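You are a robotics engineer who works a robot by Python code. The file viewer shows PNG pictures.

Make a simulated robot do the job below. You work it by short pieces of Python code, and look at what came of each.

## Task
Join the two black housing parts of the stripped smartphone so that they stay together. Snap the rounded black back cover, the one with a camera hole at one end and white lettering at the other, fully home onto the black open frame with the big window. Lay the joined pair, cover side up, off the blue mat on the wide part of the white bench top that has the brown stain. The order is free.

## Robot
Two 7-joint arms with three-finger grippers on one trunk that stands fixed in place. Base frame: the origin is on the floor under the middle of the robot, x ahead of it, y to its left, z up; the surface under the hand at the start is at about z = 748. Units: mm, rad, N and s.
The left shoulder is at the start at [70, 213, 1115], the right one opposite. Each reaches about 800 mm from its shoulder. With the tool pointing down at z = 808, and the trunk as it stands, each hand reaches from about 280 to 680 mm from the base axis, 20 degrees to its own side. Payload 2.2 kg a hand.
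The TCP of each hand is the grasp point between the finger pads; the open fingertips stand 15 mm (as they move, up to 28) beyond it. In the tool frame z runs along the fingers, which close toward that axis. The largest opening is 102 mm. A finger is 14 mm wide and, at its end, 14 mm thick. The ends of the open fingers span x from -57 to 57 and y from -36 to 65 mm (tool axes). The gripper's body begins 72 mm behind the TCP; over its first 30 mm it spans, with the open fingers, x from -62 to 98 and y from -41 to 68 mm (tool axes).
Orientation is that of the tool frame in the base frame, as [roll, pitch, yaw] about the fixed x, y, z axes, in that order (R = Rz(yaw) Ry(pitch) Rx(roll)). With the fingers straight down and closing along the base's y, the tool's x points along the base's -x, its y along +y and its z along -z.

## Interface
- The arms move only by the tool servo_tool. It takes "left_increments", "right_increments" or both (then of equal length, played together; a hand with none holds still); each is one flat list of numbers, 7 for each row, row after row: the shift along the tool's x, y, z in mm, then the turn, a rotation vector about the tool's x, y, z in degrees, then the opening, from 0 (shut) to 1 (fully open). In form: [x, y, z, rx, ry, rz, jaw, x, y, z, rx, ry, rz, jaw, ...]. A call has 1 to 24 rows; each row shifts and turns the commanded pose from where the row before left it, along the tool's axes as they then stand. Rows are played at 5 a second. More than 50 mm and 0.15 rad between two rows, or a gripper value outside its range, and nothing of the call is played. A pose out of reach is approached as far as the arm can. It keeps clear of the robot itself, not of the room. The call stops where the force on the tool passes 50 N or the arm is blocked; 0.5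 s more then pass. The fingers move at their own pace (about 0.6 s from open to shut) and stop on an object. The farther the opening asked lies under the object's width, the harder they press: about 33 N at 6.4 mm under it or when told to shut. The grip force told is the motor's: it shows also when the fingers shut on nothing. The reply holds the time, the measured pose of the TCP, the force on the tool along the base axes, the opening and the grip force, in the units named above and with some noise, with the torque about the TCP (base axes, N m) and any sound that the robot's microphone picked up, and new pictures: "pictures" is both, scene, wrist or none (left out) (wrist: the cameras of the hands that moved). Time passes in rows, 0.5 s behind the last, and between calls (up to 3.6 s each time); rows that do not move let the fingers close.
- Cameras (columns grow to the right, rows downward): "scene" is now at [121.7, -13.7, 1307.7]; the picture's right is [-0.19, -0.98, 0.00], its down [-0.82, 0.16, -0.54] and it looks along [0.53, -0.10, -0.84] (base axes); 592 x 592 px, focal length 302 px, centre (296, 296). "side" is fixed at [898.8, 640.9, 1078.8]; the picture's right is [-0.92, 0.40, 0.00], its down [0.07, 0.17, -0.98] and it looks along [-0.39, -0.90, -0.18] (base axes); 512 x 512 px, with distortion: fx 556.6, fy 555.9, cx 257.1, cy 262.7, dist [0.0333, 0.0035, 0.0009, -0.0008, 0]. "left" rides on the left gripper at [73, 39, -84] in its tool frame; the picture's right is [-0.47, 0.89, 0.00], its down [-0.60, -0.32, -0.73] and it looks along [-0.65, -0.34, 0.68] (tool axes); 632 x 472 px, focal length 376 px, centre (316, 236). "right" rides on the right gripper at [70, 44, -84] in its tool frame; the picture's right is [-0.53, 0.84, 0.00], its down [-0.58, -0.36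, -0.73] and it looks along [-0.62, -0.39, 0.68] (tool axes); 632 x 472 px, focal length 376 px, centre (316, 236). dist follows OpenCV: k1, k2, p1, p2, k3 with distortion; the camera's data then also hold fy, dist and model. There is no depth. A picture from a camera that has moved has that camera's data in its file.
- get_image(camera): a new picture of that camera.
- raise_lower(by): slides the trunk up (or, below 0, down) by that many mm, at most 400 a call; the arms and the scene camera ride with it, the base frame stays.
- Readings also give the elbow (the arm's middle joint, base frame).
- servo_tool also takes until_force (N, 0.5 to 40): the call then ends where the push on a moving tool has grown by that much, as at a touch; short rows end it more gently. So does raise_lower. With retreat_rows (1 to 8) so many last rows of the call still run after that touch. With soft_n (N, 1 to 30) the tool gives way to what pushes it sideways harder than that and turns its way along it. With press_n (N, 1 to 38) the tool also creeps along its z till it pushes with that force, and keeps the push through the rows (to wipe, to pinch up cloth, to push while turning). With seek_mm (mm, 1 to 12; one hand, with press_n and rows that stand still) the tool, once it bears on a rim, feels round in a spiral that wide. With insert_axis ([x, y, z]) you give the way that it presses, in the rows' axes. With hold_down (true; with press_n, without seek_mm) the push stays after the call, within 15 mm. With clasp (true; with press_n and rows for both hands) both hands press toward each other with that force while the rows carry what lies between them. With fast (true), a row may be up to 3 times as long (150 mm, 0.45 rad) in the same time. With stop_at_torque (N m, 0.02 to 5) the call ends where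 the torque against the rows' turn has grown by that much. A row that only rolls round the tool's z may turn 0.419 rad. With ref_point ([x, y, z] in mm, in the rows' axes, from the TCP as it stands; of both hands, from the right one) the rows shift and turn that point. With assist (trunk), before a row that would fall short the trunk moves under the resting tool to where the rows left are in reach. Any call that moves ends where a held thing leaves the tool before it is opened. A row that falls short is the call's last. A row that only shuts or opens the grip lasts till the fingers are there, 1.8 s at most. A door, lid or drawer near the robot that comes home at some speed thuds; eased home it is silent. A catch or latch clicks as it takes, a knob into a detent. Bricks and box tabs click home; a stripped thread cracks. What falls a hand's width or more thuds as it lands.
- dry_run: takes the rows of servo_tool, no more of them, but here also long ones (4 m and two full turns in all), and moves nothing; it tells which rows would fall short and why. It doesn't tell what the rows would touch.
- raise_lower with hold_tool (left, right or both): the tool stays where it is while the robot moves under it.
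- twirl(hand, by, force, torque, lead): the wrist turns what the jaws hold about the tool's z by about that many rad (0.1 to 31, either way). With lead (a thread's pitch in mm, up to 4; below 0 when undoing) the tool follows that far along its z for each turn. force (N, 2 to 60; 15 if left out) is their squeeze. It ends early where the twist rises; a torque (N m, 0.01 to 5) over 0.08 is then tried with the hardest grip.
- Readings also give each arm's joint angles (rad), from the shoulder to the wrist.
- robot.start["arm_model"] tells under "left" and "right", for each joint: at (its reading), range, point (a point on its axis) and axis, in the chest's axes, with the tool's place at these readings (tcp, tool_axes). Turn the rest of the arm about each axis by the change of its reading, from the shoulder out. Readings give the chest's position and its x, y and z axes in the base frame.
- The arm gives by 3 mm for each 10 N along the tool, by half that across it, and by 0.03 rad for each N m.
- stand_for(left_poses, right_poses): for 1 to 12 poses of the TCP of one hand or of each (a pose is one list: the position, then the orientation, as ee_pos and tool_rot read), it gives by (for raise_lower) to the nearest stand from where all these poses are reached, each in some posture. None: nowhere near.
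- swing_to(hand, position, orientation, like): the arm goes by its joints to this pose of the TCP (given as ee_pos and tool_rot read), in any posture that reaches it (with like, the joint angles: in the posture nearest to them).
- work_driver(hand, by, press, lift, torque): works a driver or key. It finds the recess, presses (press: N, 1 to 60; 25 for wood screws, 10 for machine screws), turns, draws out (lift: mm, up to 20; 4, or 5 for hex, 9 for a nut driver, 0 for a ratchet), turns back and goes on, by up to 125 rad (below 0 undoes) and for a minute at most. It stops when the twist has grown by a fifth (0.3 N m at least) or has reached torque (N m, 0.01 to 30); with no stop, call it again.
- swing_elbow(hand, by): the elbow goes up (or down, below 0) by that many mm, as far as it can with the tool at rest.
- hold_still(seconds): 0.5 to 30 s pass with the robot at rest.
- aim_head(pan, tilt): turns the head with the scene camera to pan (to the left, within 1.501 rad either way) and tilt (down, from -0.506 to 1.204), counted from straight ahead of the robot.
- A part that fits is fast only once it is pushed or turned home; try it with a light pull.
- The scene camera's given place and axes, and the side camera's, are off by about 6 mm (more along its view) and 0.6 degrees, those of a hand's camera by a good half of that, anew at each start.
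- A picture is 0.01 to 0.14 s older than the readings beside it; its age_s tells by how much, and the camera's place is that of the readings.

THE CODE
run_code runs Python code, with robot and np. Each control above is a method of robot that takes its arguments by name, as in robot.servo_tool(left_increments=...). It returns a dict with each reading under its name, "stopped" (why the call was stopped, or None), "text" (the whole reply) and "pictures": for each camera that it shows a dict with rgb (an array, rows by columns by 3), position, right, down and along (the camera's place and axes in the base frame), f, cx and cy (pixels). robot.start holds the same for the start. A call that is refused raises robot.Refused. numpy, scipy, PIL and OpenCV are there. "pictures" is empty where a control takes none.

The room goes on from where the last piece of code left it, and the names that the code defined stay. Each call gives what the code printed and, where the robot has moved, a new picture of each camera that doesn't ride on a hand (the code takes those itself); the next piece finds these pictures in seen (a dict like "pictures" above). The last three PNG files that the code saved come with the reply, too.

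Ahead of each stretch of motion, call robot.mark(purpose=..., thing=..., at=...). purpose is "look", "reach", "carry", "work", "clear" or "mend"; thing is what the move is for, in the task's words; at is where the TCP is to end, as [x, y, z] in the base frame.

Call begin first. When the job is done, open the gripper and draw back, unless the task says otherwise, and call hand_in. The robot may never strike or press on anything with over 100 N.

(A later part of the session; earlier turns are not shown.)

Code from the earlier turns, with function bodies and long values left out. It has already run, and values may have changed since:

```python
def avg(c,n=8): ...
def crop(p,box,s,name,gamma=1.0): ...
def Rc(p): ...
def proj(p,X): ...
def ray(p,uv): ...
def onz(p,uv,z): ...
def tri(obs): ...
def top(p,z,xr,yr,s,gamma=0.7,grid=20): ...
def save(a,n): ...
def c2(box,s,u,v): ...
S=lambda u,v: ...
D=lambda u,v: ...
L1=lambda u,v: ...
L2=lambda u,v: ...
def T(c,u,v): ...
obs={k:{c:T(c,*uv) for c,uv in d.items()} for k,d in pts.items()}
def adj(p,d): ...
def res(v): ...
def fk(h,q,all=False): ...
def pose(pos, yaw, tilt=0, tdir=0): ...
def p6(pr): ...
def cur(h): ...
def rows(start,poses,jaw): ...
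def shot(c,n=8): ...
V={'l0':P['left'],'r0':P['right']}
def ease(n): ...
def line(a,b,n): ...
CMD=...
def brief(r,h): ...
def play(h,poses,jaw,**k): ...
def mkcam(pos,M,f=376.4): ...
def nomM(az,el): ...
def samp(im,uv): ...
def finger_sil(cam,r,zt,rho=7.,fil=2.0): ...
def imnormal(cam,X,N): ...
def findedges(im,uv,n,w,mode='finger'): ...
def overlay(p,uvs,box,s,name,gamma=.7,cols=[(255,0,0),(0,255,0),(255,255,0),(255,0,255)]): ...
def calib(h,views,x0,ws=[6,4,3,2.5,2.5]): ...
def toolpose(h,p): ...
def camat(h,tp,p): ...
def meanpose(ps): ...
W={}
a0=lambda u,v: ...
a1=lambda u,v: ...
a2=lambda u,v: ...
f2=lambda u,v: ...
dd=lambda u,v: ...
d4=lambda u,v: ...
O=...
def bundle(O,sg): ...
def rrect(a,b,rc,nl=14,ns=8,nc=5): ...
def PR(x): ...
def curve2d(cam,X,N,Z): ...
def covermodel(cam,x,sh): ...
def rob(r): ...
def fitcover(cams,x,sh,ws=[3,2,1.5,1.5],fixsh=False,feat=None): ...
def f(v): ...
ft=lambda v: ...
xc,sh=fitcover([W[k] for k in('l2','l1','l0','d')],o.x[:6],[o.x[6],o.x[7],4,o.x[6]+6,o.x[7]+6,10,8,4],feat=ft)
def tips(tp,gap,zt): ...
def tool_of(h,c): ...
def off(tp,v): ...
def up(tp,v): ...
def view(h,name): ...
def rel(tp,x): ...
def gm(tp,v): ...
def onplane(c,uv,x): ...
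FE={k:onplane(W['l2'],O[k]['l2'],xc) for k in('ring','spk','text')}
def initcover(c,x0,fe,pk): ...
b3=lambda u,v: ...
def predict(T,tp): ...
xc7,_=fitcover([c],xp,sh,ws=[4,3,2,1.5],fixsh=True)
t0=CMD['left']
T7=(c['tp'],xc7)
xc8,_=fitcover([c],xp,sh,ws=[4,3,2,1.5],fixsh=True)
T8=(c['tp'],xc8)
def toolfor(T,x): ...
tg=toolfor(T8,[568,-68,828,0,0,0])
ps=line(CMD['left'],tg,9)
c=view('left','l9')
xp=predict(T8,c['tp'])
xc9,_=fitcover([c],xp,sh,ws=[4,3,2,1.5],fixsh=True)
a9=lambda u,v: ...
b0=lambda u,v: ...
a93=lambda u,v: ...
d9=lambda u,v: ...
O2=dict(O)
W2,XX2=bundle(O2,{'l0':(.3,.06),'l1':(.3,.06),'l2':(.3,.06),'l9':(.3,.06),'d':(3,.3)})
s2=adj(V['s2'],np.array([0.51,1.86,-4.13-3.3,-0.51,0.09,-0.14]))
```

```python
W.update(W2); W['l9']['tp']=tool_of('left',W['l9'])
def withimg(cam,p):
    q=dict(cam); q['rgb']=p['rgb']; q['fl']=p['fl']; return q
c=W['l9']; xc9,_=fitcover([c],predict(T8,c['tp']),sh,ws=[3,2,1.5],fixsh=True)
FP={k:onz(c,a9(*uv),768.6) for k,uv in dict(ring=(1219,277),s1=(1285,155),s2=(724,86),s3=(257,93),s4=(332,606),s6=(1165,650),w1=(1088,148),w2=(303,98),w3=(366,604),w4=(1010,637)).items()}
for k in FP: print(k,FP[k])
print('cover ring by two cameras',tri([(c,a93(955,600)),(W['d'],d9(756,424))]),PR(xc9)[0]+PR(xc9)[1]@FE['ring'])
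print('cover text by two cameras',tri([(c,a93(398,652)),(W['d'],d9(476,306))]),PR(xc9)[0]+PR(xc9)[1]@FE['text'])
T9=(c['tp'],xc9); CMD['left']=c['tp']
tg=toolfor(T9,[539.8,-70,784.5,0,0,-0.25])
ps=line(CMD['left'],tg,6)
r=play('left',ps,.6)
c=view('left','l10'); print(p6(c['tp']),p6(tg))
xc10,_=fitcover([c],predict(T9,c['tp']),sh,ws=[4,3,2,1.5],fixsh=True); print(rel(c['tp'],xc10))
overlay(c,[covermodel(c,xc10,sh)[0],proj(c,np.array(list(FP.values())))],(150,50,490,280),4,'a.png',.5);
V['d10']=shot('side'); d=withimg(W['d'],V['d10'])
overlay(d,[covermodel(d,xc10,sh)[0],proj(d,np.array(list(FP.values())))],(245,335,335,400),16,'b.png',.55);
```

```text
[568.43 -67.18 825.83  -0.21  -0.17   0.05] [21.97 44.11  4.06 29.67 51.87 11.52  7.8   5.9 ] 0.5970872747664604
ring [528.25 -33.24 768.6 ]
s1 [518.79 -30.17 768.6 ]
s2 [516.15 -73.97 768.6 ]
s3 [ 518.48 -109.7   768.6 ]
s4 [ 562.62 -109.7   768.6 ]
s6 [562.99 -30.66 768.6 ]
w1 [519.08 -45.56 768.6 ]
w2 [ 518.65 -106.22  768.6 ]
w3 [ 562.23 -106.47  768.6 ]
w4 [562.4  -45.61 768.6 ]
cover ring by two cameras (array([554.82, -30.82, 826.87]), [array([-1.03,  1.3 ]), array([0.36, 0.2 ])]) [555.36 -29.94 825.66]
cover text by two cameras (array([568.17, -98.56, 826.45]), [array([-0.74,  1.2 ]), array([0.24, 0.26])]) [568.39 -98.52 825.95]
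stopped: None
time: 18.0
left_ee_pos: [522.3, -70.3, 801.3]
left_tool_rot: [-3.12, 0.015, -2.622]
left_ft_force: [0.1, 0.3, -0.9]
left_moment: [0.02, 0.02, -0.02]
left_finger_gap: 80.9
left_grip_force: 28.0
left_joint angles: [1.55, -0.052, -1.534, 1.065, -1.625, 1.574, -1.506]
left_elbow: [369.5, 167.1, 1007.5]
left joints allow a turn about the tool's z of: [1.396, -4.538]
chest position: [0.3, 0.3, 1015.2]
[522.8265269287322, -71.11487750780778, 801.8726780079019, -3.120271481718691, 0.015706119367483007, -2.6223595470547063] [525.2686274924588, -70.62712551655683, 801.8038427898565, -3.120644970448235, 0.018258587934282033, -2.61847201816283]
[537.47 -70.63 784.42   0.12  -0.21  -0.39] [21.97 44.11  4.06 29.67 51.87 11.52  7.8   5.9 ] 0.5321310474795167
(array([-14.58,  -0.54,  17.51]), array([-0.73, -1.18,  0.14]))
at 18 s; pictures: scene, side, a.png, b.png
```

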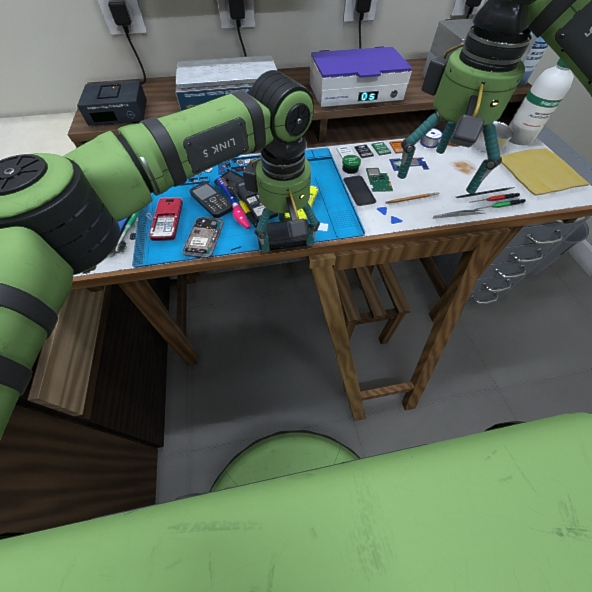

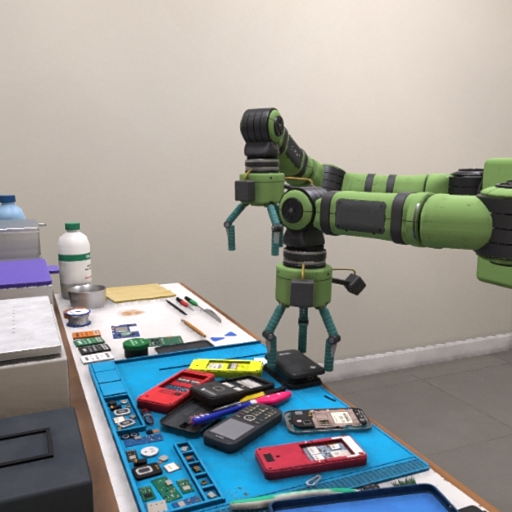

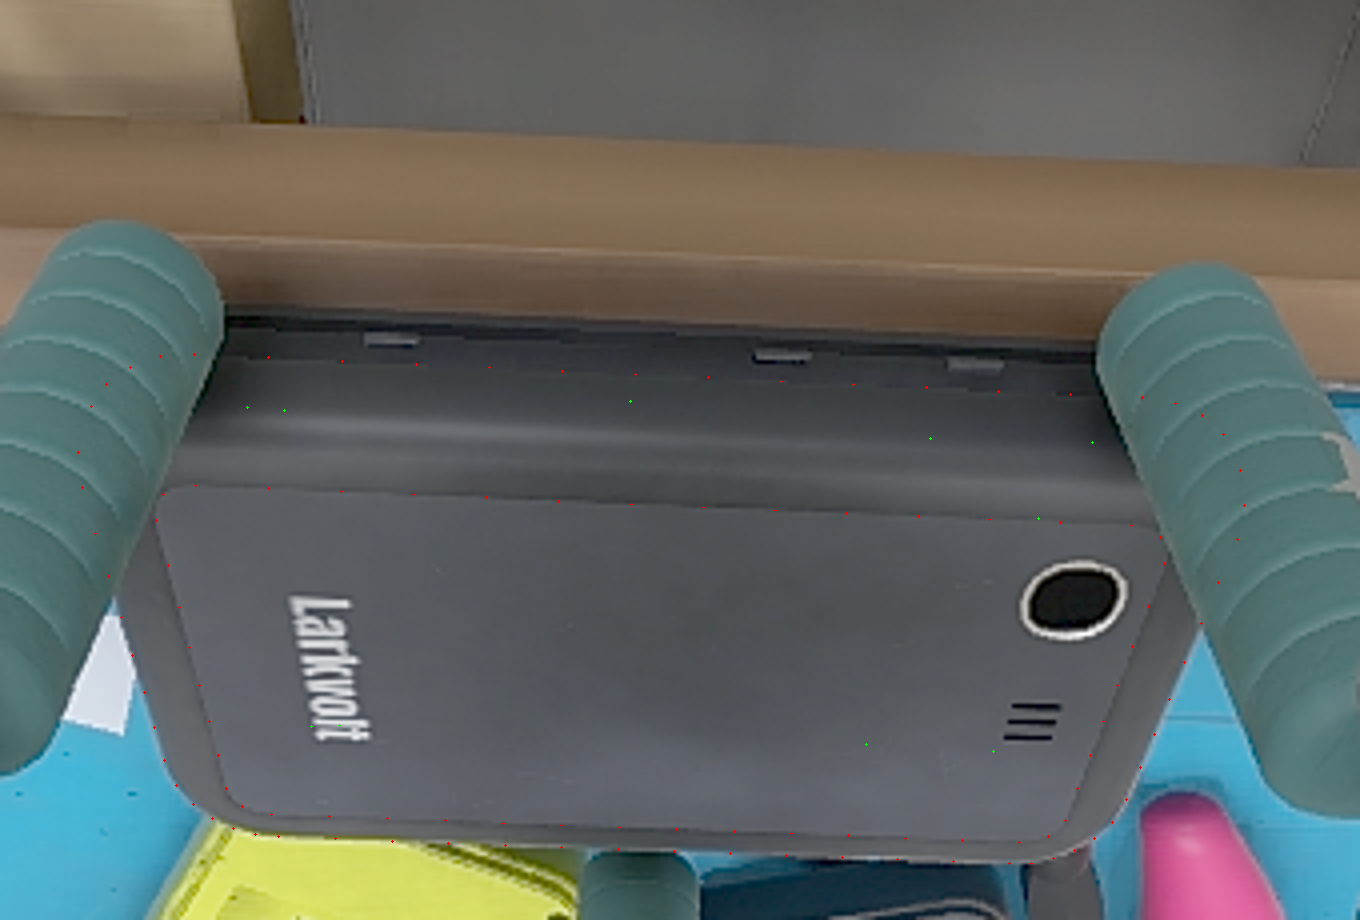

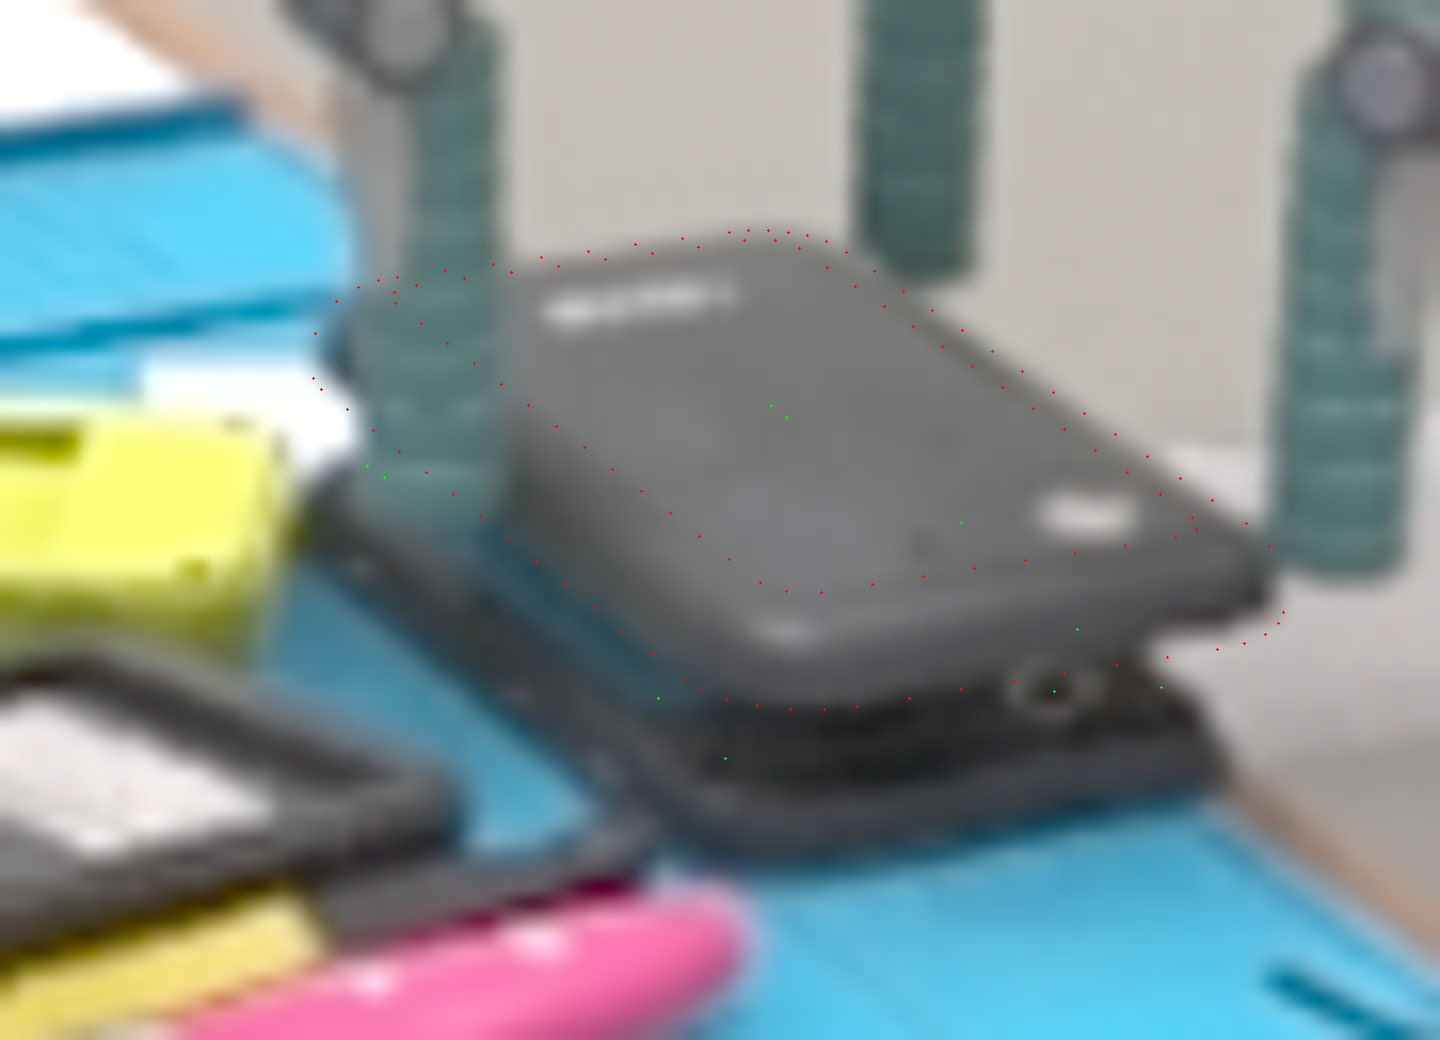

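```python
a10=lambda u,v:c2((150,50),4,u,v)
LUG=[]
for u9,u10,z in [((1142,49),(975,365),763.5),((909,36),(782,356),763.5),((440,4),(392,340),763.5),((137,473),(115,615),760.5)]:
    A=onz(W['l9'],a9(*u9),z); B=onz(W['l10'],a10(*u10),z); print(A,B-A,tri([(W['l9'],a9(*u9)),(W['l10'],a10(*u10))])[0]); LUG.append(A)
A=top(W['l9'],760.4,(495,575),(-175,35),7,gamma=.5,grid=10); B=top(W['l10'],760.4,(495,575),(-175,35),7,gamma=.5,grid=10)
save(np.vstack([A,B]),'a.png')
d10=lambda u,v:c2((245,335),16,u,v)
print('ring',tri([(W['l10'],a10(1074,600)),(W['d'],d10(1086,515))]),PR(xc10)[0]+PR(xc10)[1]@FE['ring'])
print('text',tri([(W['l10'],a10(331,669)),(W['d'],d10(640,303))]),PR(xc10)[0]+PR(xc10)[1]@FE['text'])
print(tri([(W['l9'],a9(1219,277)),(W['d'],d10(1054,688))]))
```

```text
[513.56 -41.8  763.5 ] [0.65 0.19 0.  ] [513.   -42.1  765.32]
[513.59 -59.91 763.5 ] [0.45 0.   0.  ] [513.21 -60.01 764.74]
[513.25 -95.95 763.5 ] [ 0.69 -0.52  0.  ] [512.64 -95.86 765.47]
[ 554.62 -128.18  760.5 ] [-0.97 -3.93  0.  ] [ 554.74 -130.49  759.6 ]
ring (array([524.77, -33.55, 784.65]), [array([-0.68,  0.8 ]), array([0.23, 0.12])]) [524.69 -33.29 784.45]
text (array([ 537.  , -101.84,  784.3 ]), [array([-0.14,  0.21]), array([0.04, 0.05])]) [ 537.19 -101.97  784.35]
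(array([528.2 , -33.32, 768.84]), [array([-0.08,  0.1 ]), array([0.03, 0.01])])
at 18 s; pictures: a.png
```

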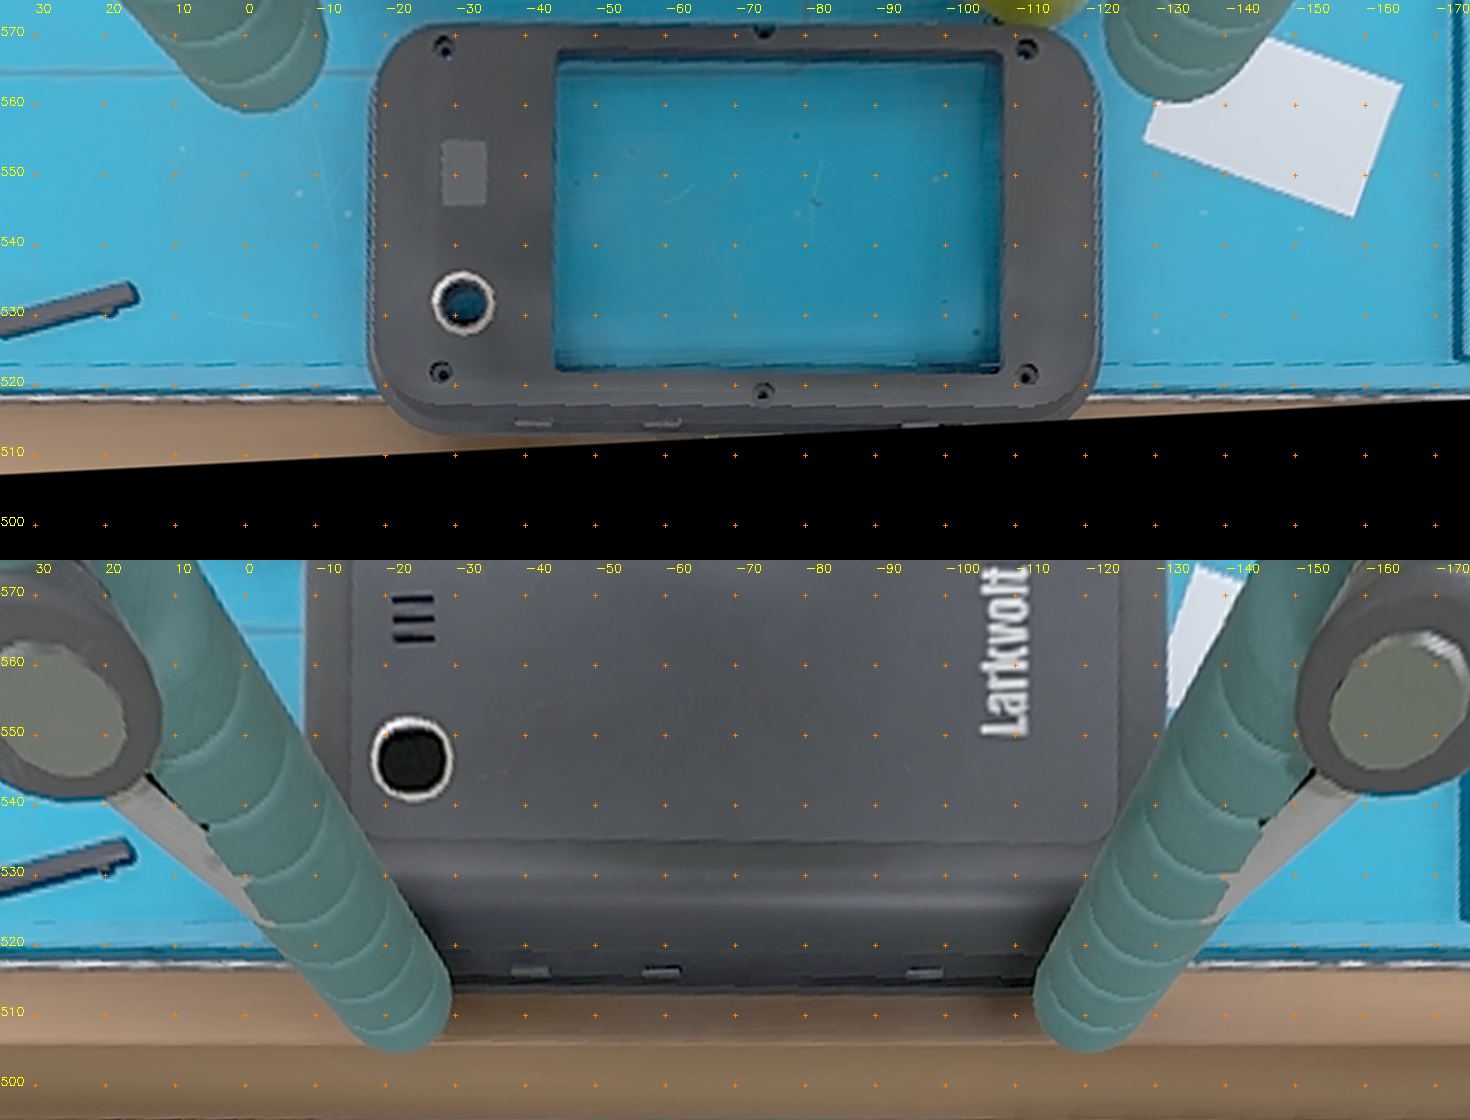

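```python
T10=(c['tp'],xc10); CMD['left']=c['tp']; t0=CMD['left']
r=play('left',[up(t0,[.4,.1,-2.5]),up(t0,[1.2,.2,-5]),up(t0,[2.8,.35,-6.5])],.6,until_force=4)
def check(name,T):
    c=view('left',name); print(p6(c['tp']))
    x,_=fitcover([c],predict(T,c['tp']),sh,ws=[4,3,2,1.5],fixsh=True); print(rel(c['tp'],x))
    LG=np.array([[513.0,-42.1,765.3],[513.0,-60.0,765.3],[512.7,-95.9,765.3]])
    overlay(c,[covermodel(c,x,sh)[0],proj(c,LG)],(150,50,490,280),4,'a.png',.5);
    V['d'+name]=shot('side'); d=withimg(W['d'],V['d'+name])
    overlay(d,[covermodel(d,x,sh)[0]],(245,335,335,400),16,'b.png',.55);
    return c,x
c,xc11=check('l11',T10)
```

```text
stopped: None
time: 18.9
left_ee_pos: [526.2, -71.5, 798.0]
left_tool_rot: [-3.115, 0.017, -2.622]
left_ft_force: [0.1, 0.8, 2.3]
left_moment: [-0.1, -0.12, 0.02]
left_finger_gap: 80.9
left_grip_force: 27.6
left_joint angles: [1.541, -0.056, -1.538, 1.045, -1.632, 1.562, -1.52]
left_elbow: [370.7, 167.4, 1003.8]
left joints allow a turn about the tool's z of: [1.396, -4.538]
chest position: [-0.4, 0.5, 1015.3]
[526.3950994335171, -70.15681677866536, 797.0424650514473, -3.1160917711979956, 0.016729222797520205, -2.62142490194436]
[541.05 -69.73 779.65  -0.07  -0.49  -0.29] [21.97 44.11  4.06 29.67 51.87 11.52  7.8   5.9 ] 0.566290004393603
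(array([-14.51,  -0.53,  17.51]), array([-0.72, -1.08,  0.09]))
at 19 s; pictures: scene, side, a.png, b.png
```

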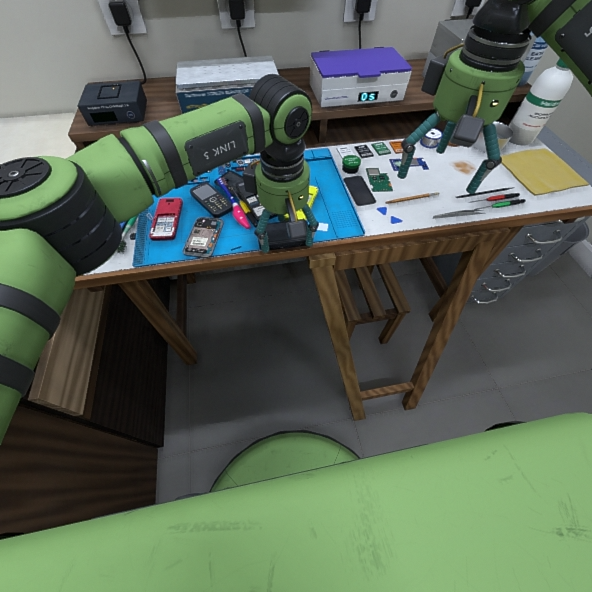

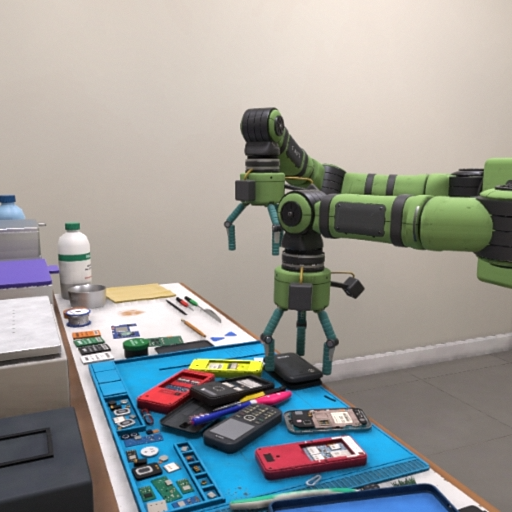

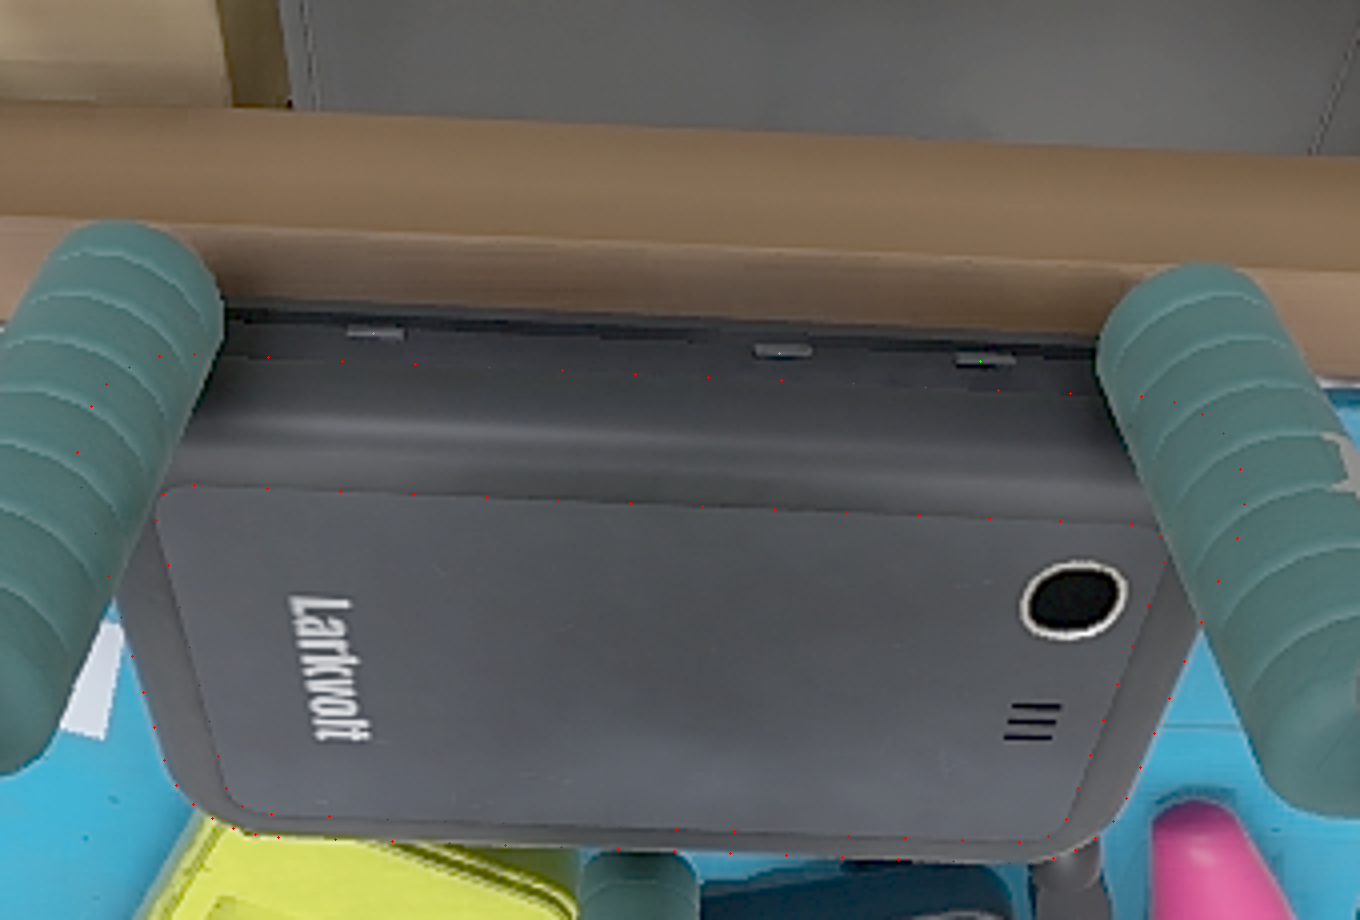

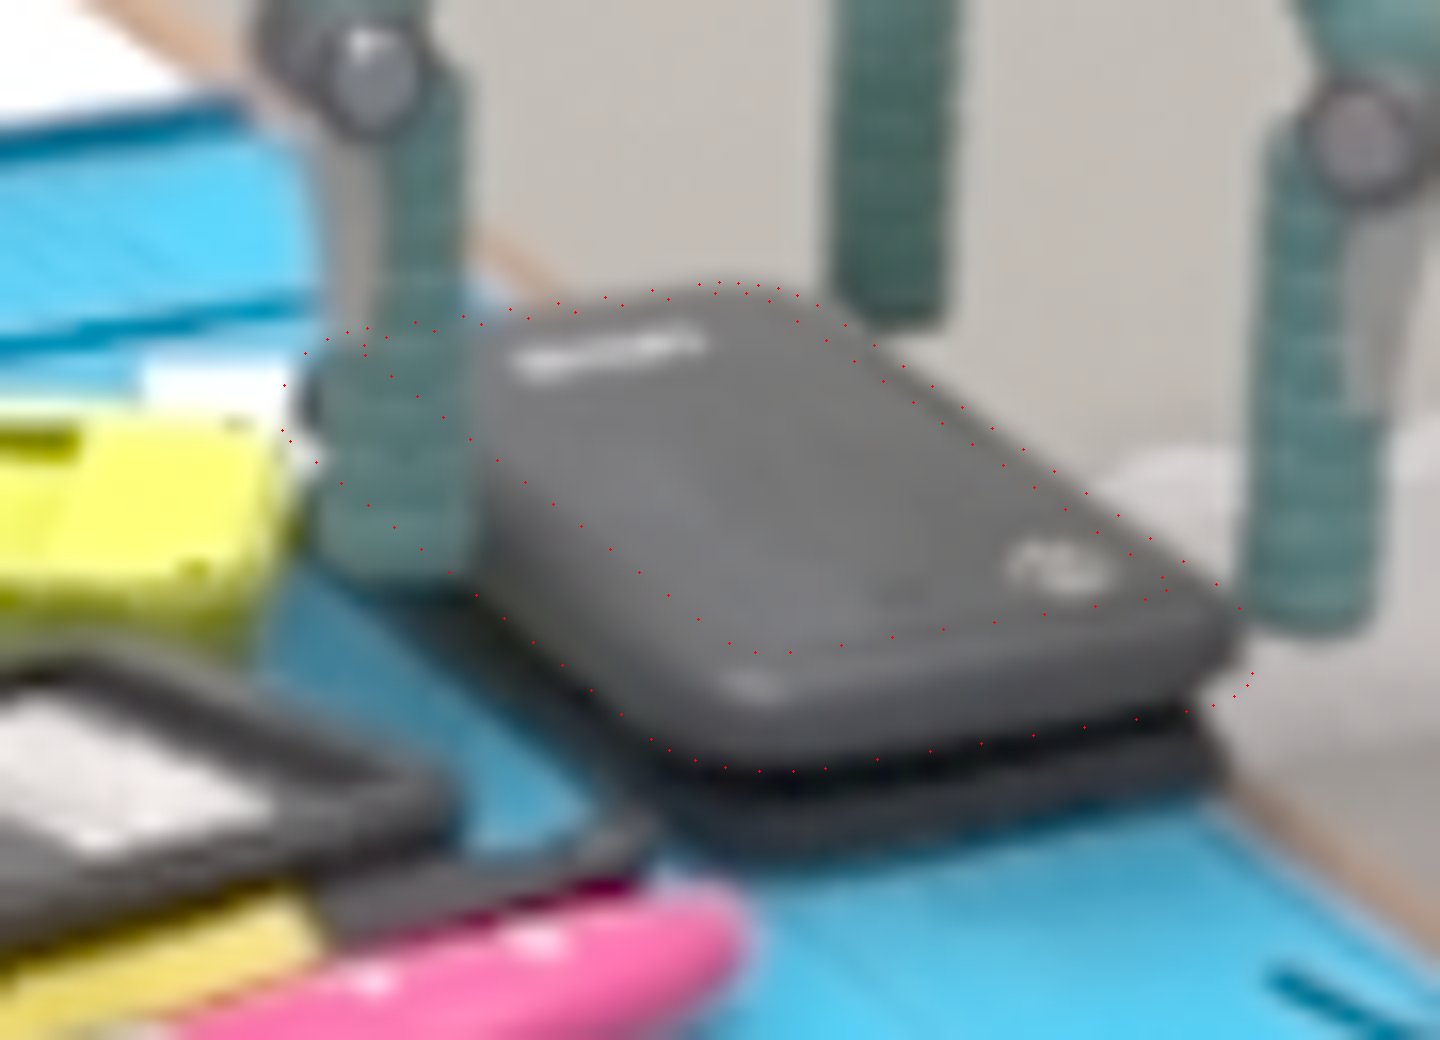

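```python
T11=(c['tp'],xc11); t0=CMD['left']; print(p6(t0))
r=play('left',[up(t0,[-1.2,0,1.3]),up(t0,[-3.3,0,1.0]),up(t0,[-3.3,0,-.8])],.6,until_force=4)
c,xc12=check('l12',T11)
```

```text
[525.6265269287321, -70.76487750780778, 795.3726780079019, -3.120271481718691, 0.015706119367483007, -2.6223595470547063]
stopped: None
time: 19.9
left_ee_pos: [524.5, -71.1, 797.1]
left_tool_rot: [-3.114, 0.019, -2.618]
left_ft_force: [1.3, 0.3, 3.0]
left_moment: [-0.16, -0.16, 0.05]
left_finger_gap: 80.9
left_grip_force: 28.3
left_joint angles: [1.541, -0.052, -1.538, 1.065, -1.634, 1.56, -1.504]
left_elbow: [371.5, 165.2, 1008.1]
left joints allow a turn about the tool's z of: [1.396, -4.538]
chest position: [-0.1, 0.5, 1015.2]
[524.6944790968352, -71.21885108321794, 797.0015610036933, -3.1131379831559416, 0.019852297878847125, -2.6184929083947717]
[539.45 -70.77 779.67  -0.1   -0.66  -0.06] [21.97 44.11  4.06 29.67 51.87 11.52  7.8   5.9 ] 0.5502165192183488
(array([-14.55,  -0.5 ,  17.5 ]), array([-0.74, -1.14,  0.03]))
at 20 s; pictures: scene, side, a.png, b.png
```

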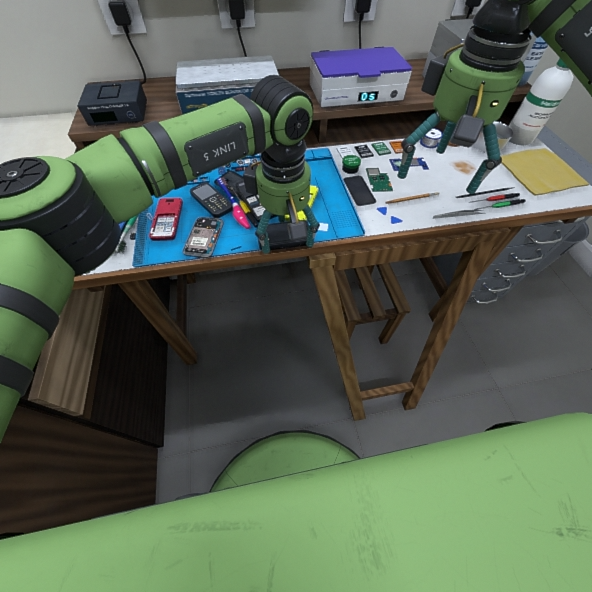

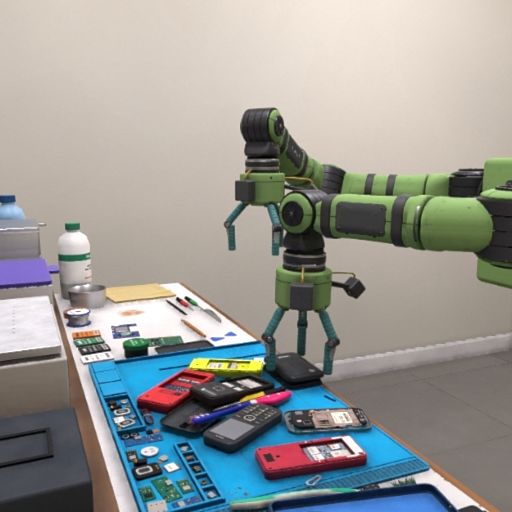

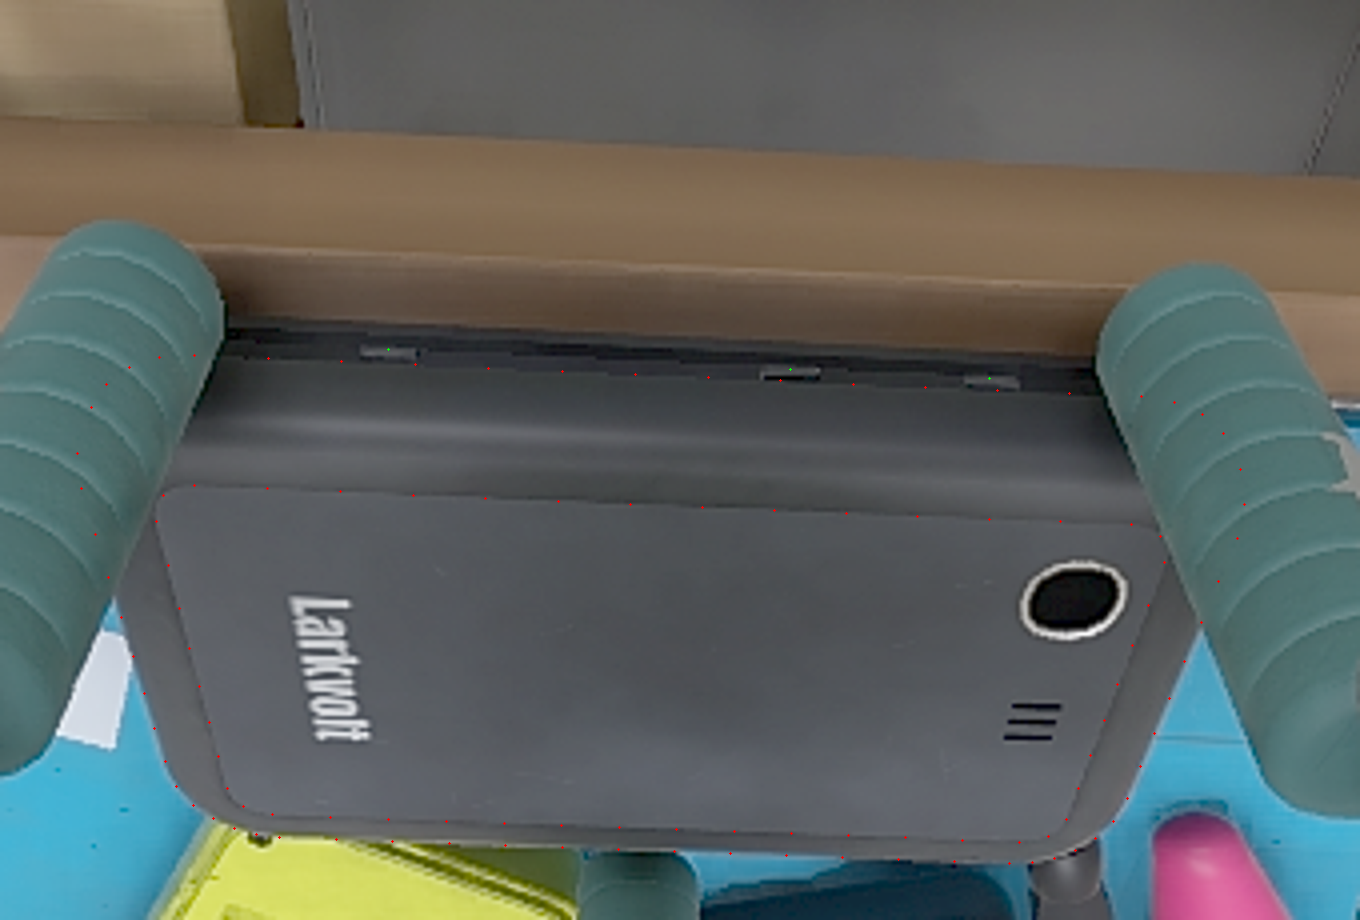

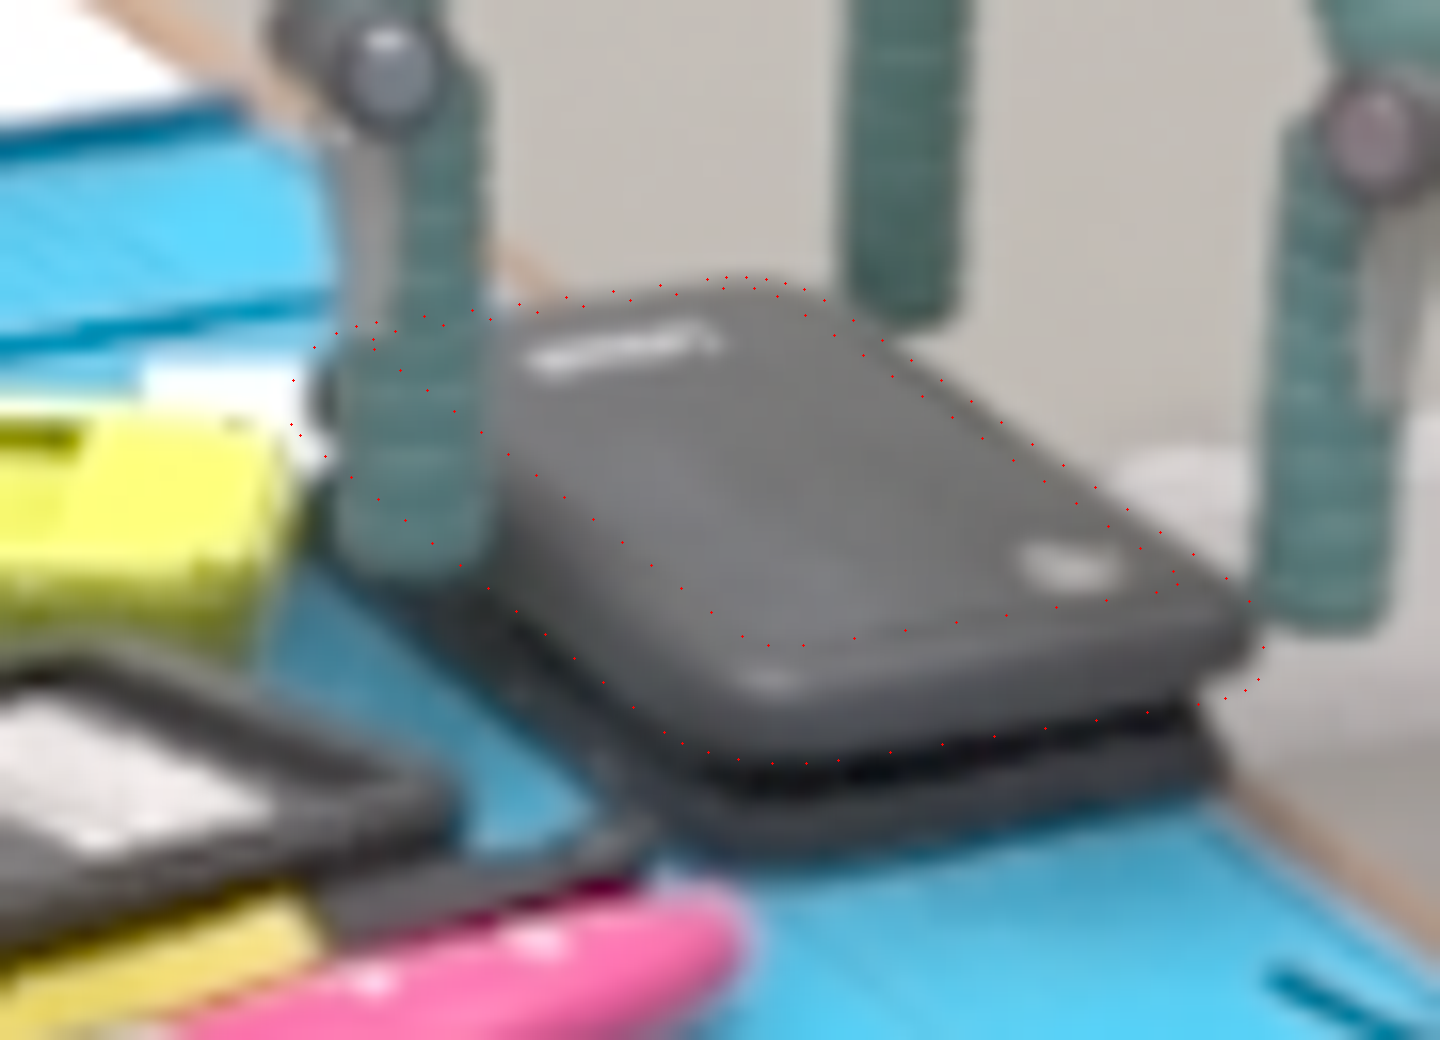

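```python
T12=(c['tp'],xc12); t0=CMD['left']
r=play('left',[up(t0,[-1,.3,3]),up(t0,[-3,.5,2.8]),up(t0,[-3,.5,1.2]),up(t0,[-3,.5,-.1])],.6,until_force=5)
c,xc13=check('l13',T12)
```

```text
stopped: None
time: 21.0
left_ee_pos: [520.2, -70.5, 794.2]
left_tool_rot: [-3.12, 0.016, -2.623]
left_ft_force: [0.4, -0.2, -0.4]
left_moment: [-0.01, 0.0, 0.02]
left_finger_gap: 80.9
left_grip_force: 28.2
left_joint angles: [1.539, -0.044, -1.539, 1.082, -1.63, 1.566, -1.496]
left_elbow: [368.1, 173.1, 1008.4]
left joints allow a turn about the tool's z of: [1.396, -4.538]
chest position: [0.4, 0.3, 1015.2]
[520.5735280984361, -70.42845362320395, 795.1177046144362, -3.1211579983721665, 0.015277348549539216, -2.6227447317429204]
[535.08 -69.81 777.78  -0.12   0.02  -0.44] [21.97 44.11  4.06 29.67 51.87 11.52  7.8   5.9 ] 0.5442655239712111
(array([-14.51,  -0.77,  17.33]), array([-0.46, -1.37,  0.16]))
at 21 s; pictures: scene, side, a.png, b.png
```

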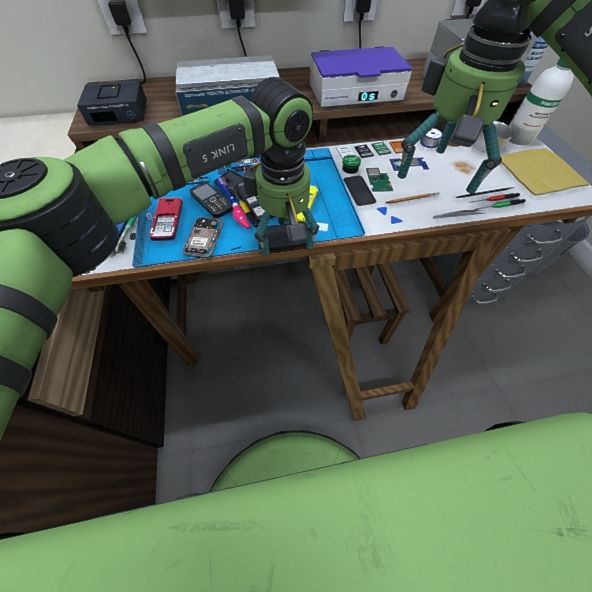

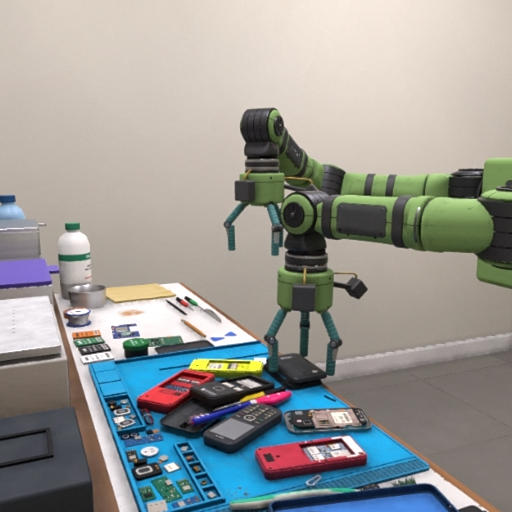

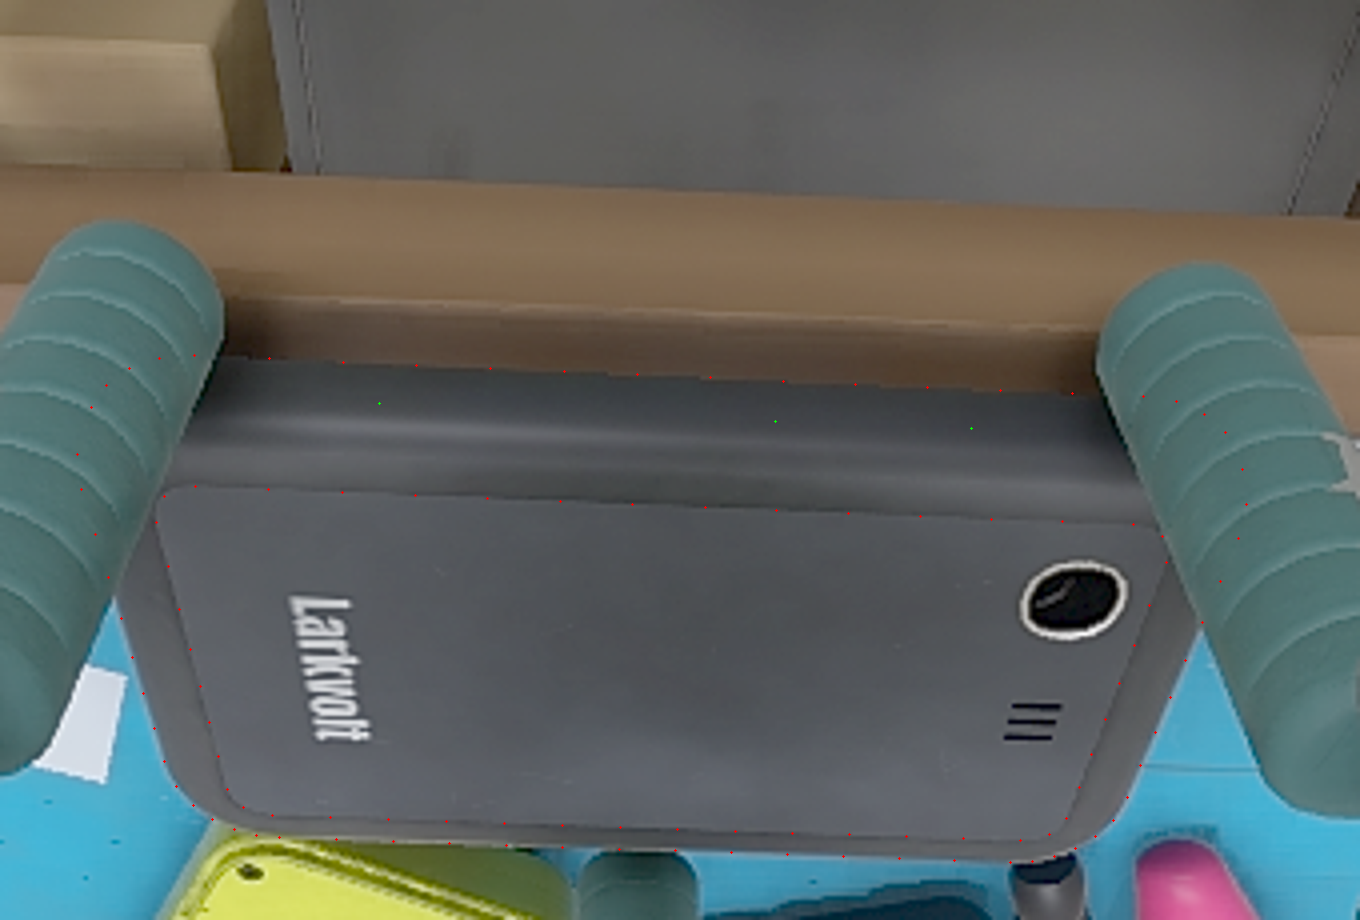

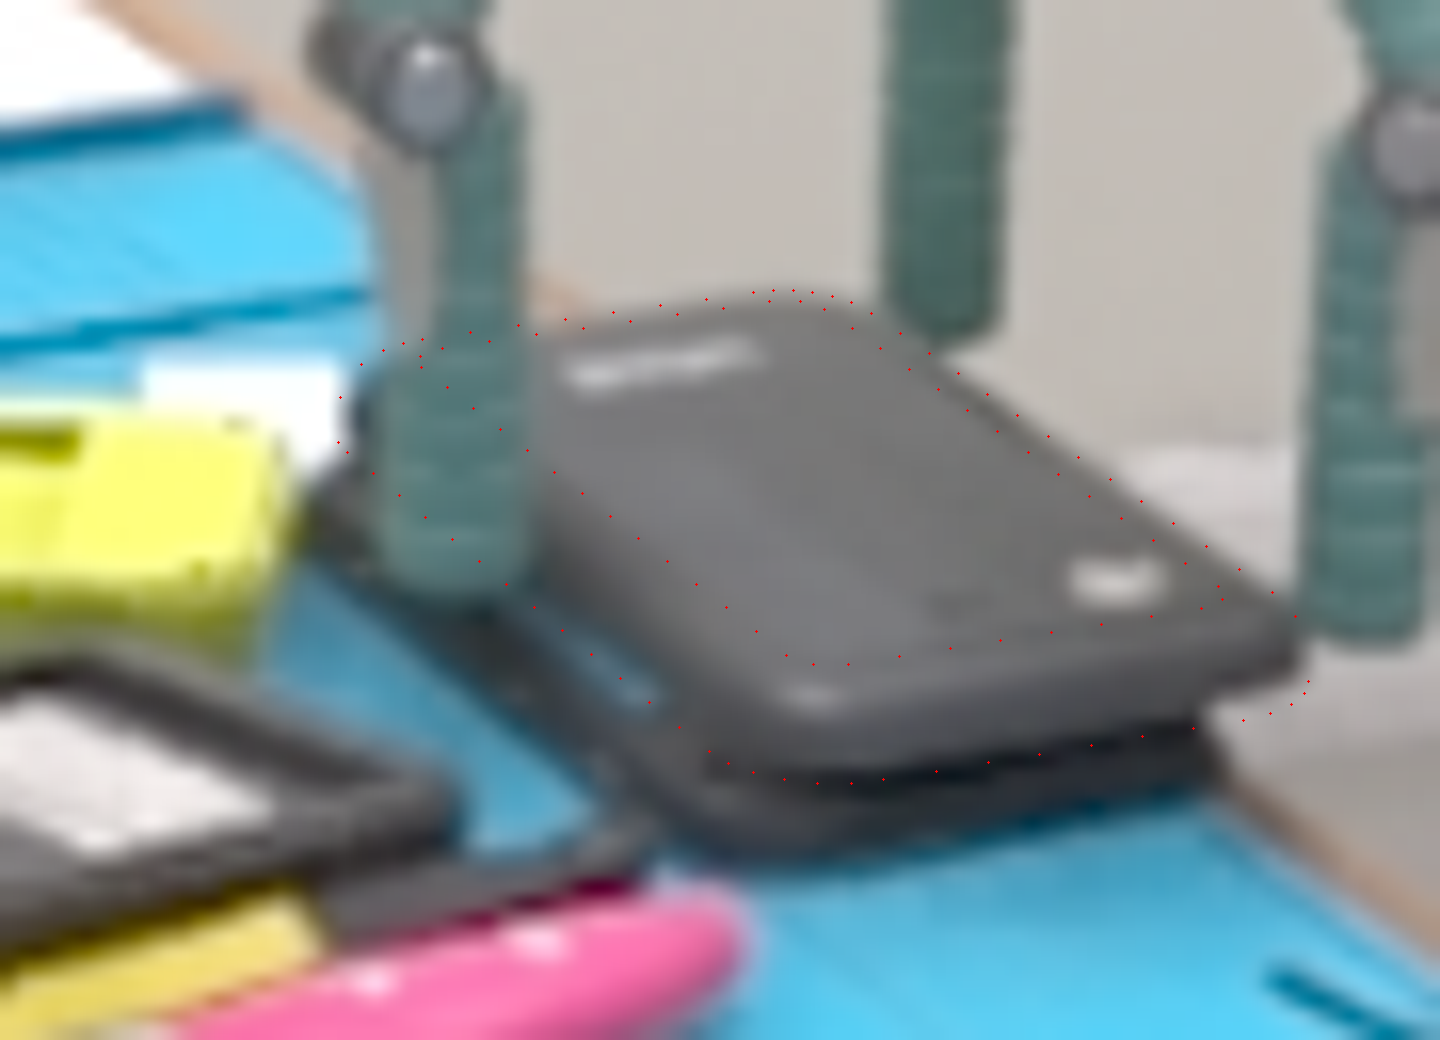

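```python
T13=(c['tp'],xc13); t0=CMD['left']
r=play('left',[up(t0,[1,0,-.6]),up(t0,[3,-.1,-.7]),up(t0,[4.8,-.2,-.7]),up(t0,[5.9,-.2,-.7])],.6,until_force=6)
c,xc14=check('l14',T13)
```

```text
stopped: None
time: 22.2
left_ee_pos: [526.1, -70.4, 794.9]
left_tool_rot: [-3.122, 0.014, -2.623]
left_ft_force: [-1.3, -0.3, -0.9]
left_moment: [0.01, 0.0, 0.0]
left_finger_gap: 80.9
left_grip_force: 28.1
left_joint angles: [1.538, -0.061, -1.541, 1.037, -1.63, 1.562, -1.525]
left_elbow: [367.9, 166.0, 1005.2]
left joints allow a turn about the tool's z of: [1.396, -4.538]
chest position: [0.3, 0.3, 1015.2]
[526.3519700920103, -69.91976028977726, 794.4472965630866, -3.1230302298016928, 0.013801700829034091, -2.6219804179225936]
[540.81 -69.37 777.06   0.16  -0.07  -0.29] [21.97 44.11  4.06 29.67 51.87 11.52  7.8   5.9 ] 0.5288837987553299
(array([-14.43,  -0.57,  17.41]), array([-0.68, -1.14,  0.07]))
at 22 s; pictures: scene, side, a.png, b.png
```

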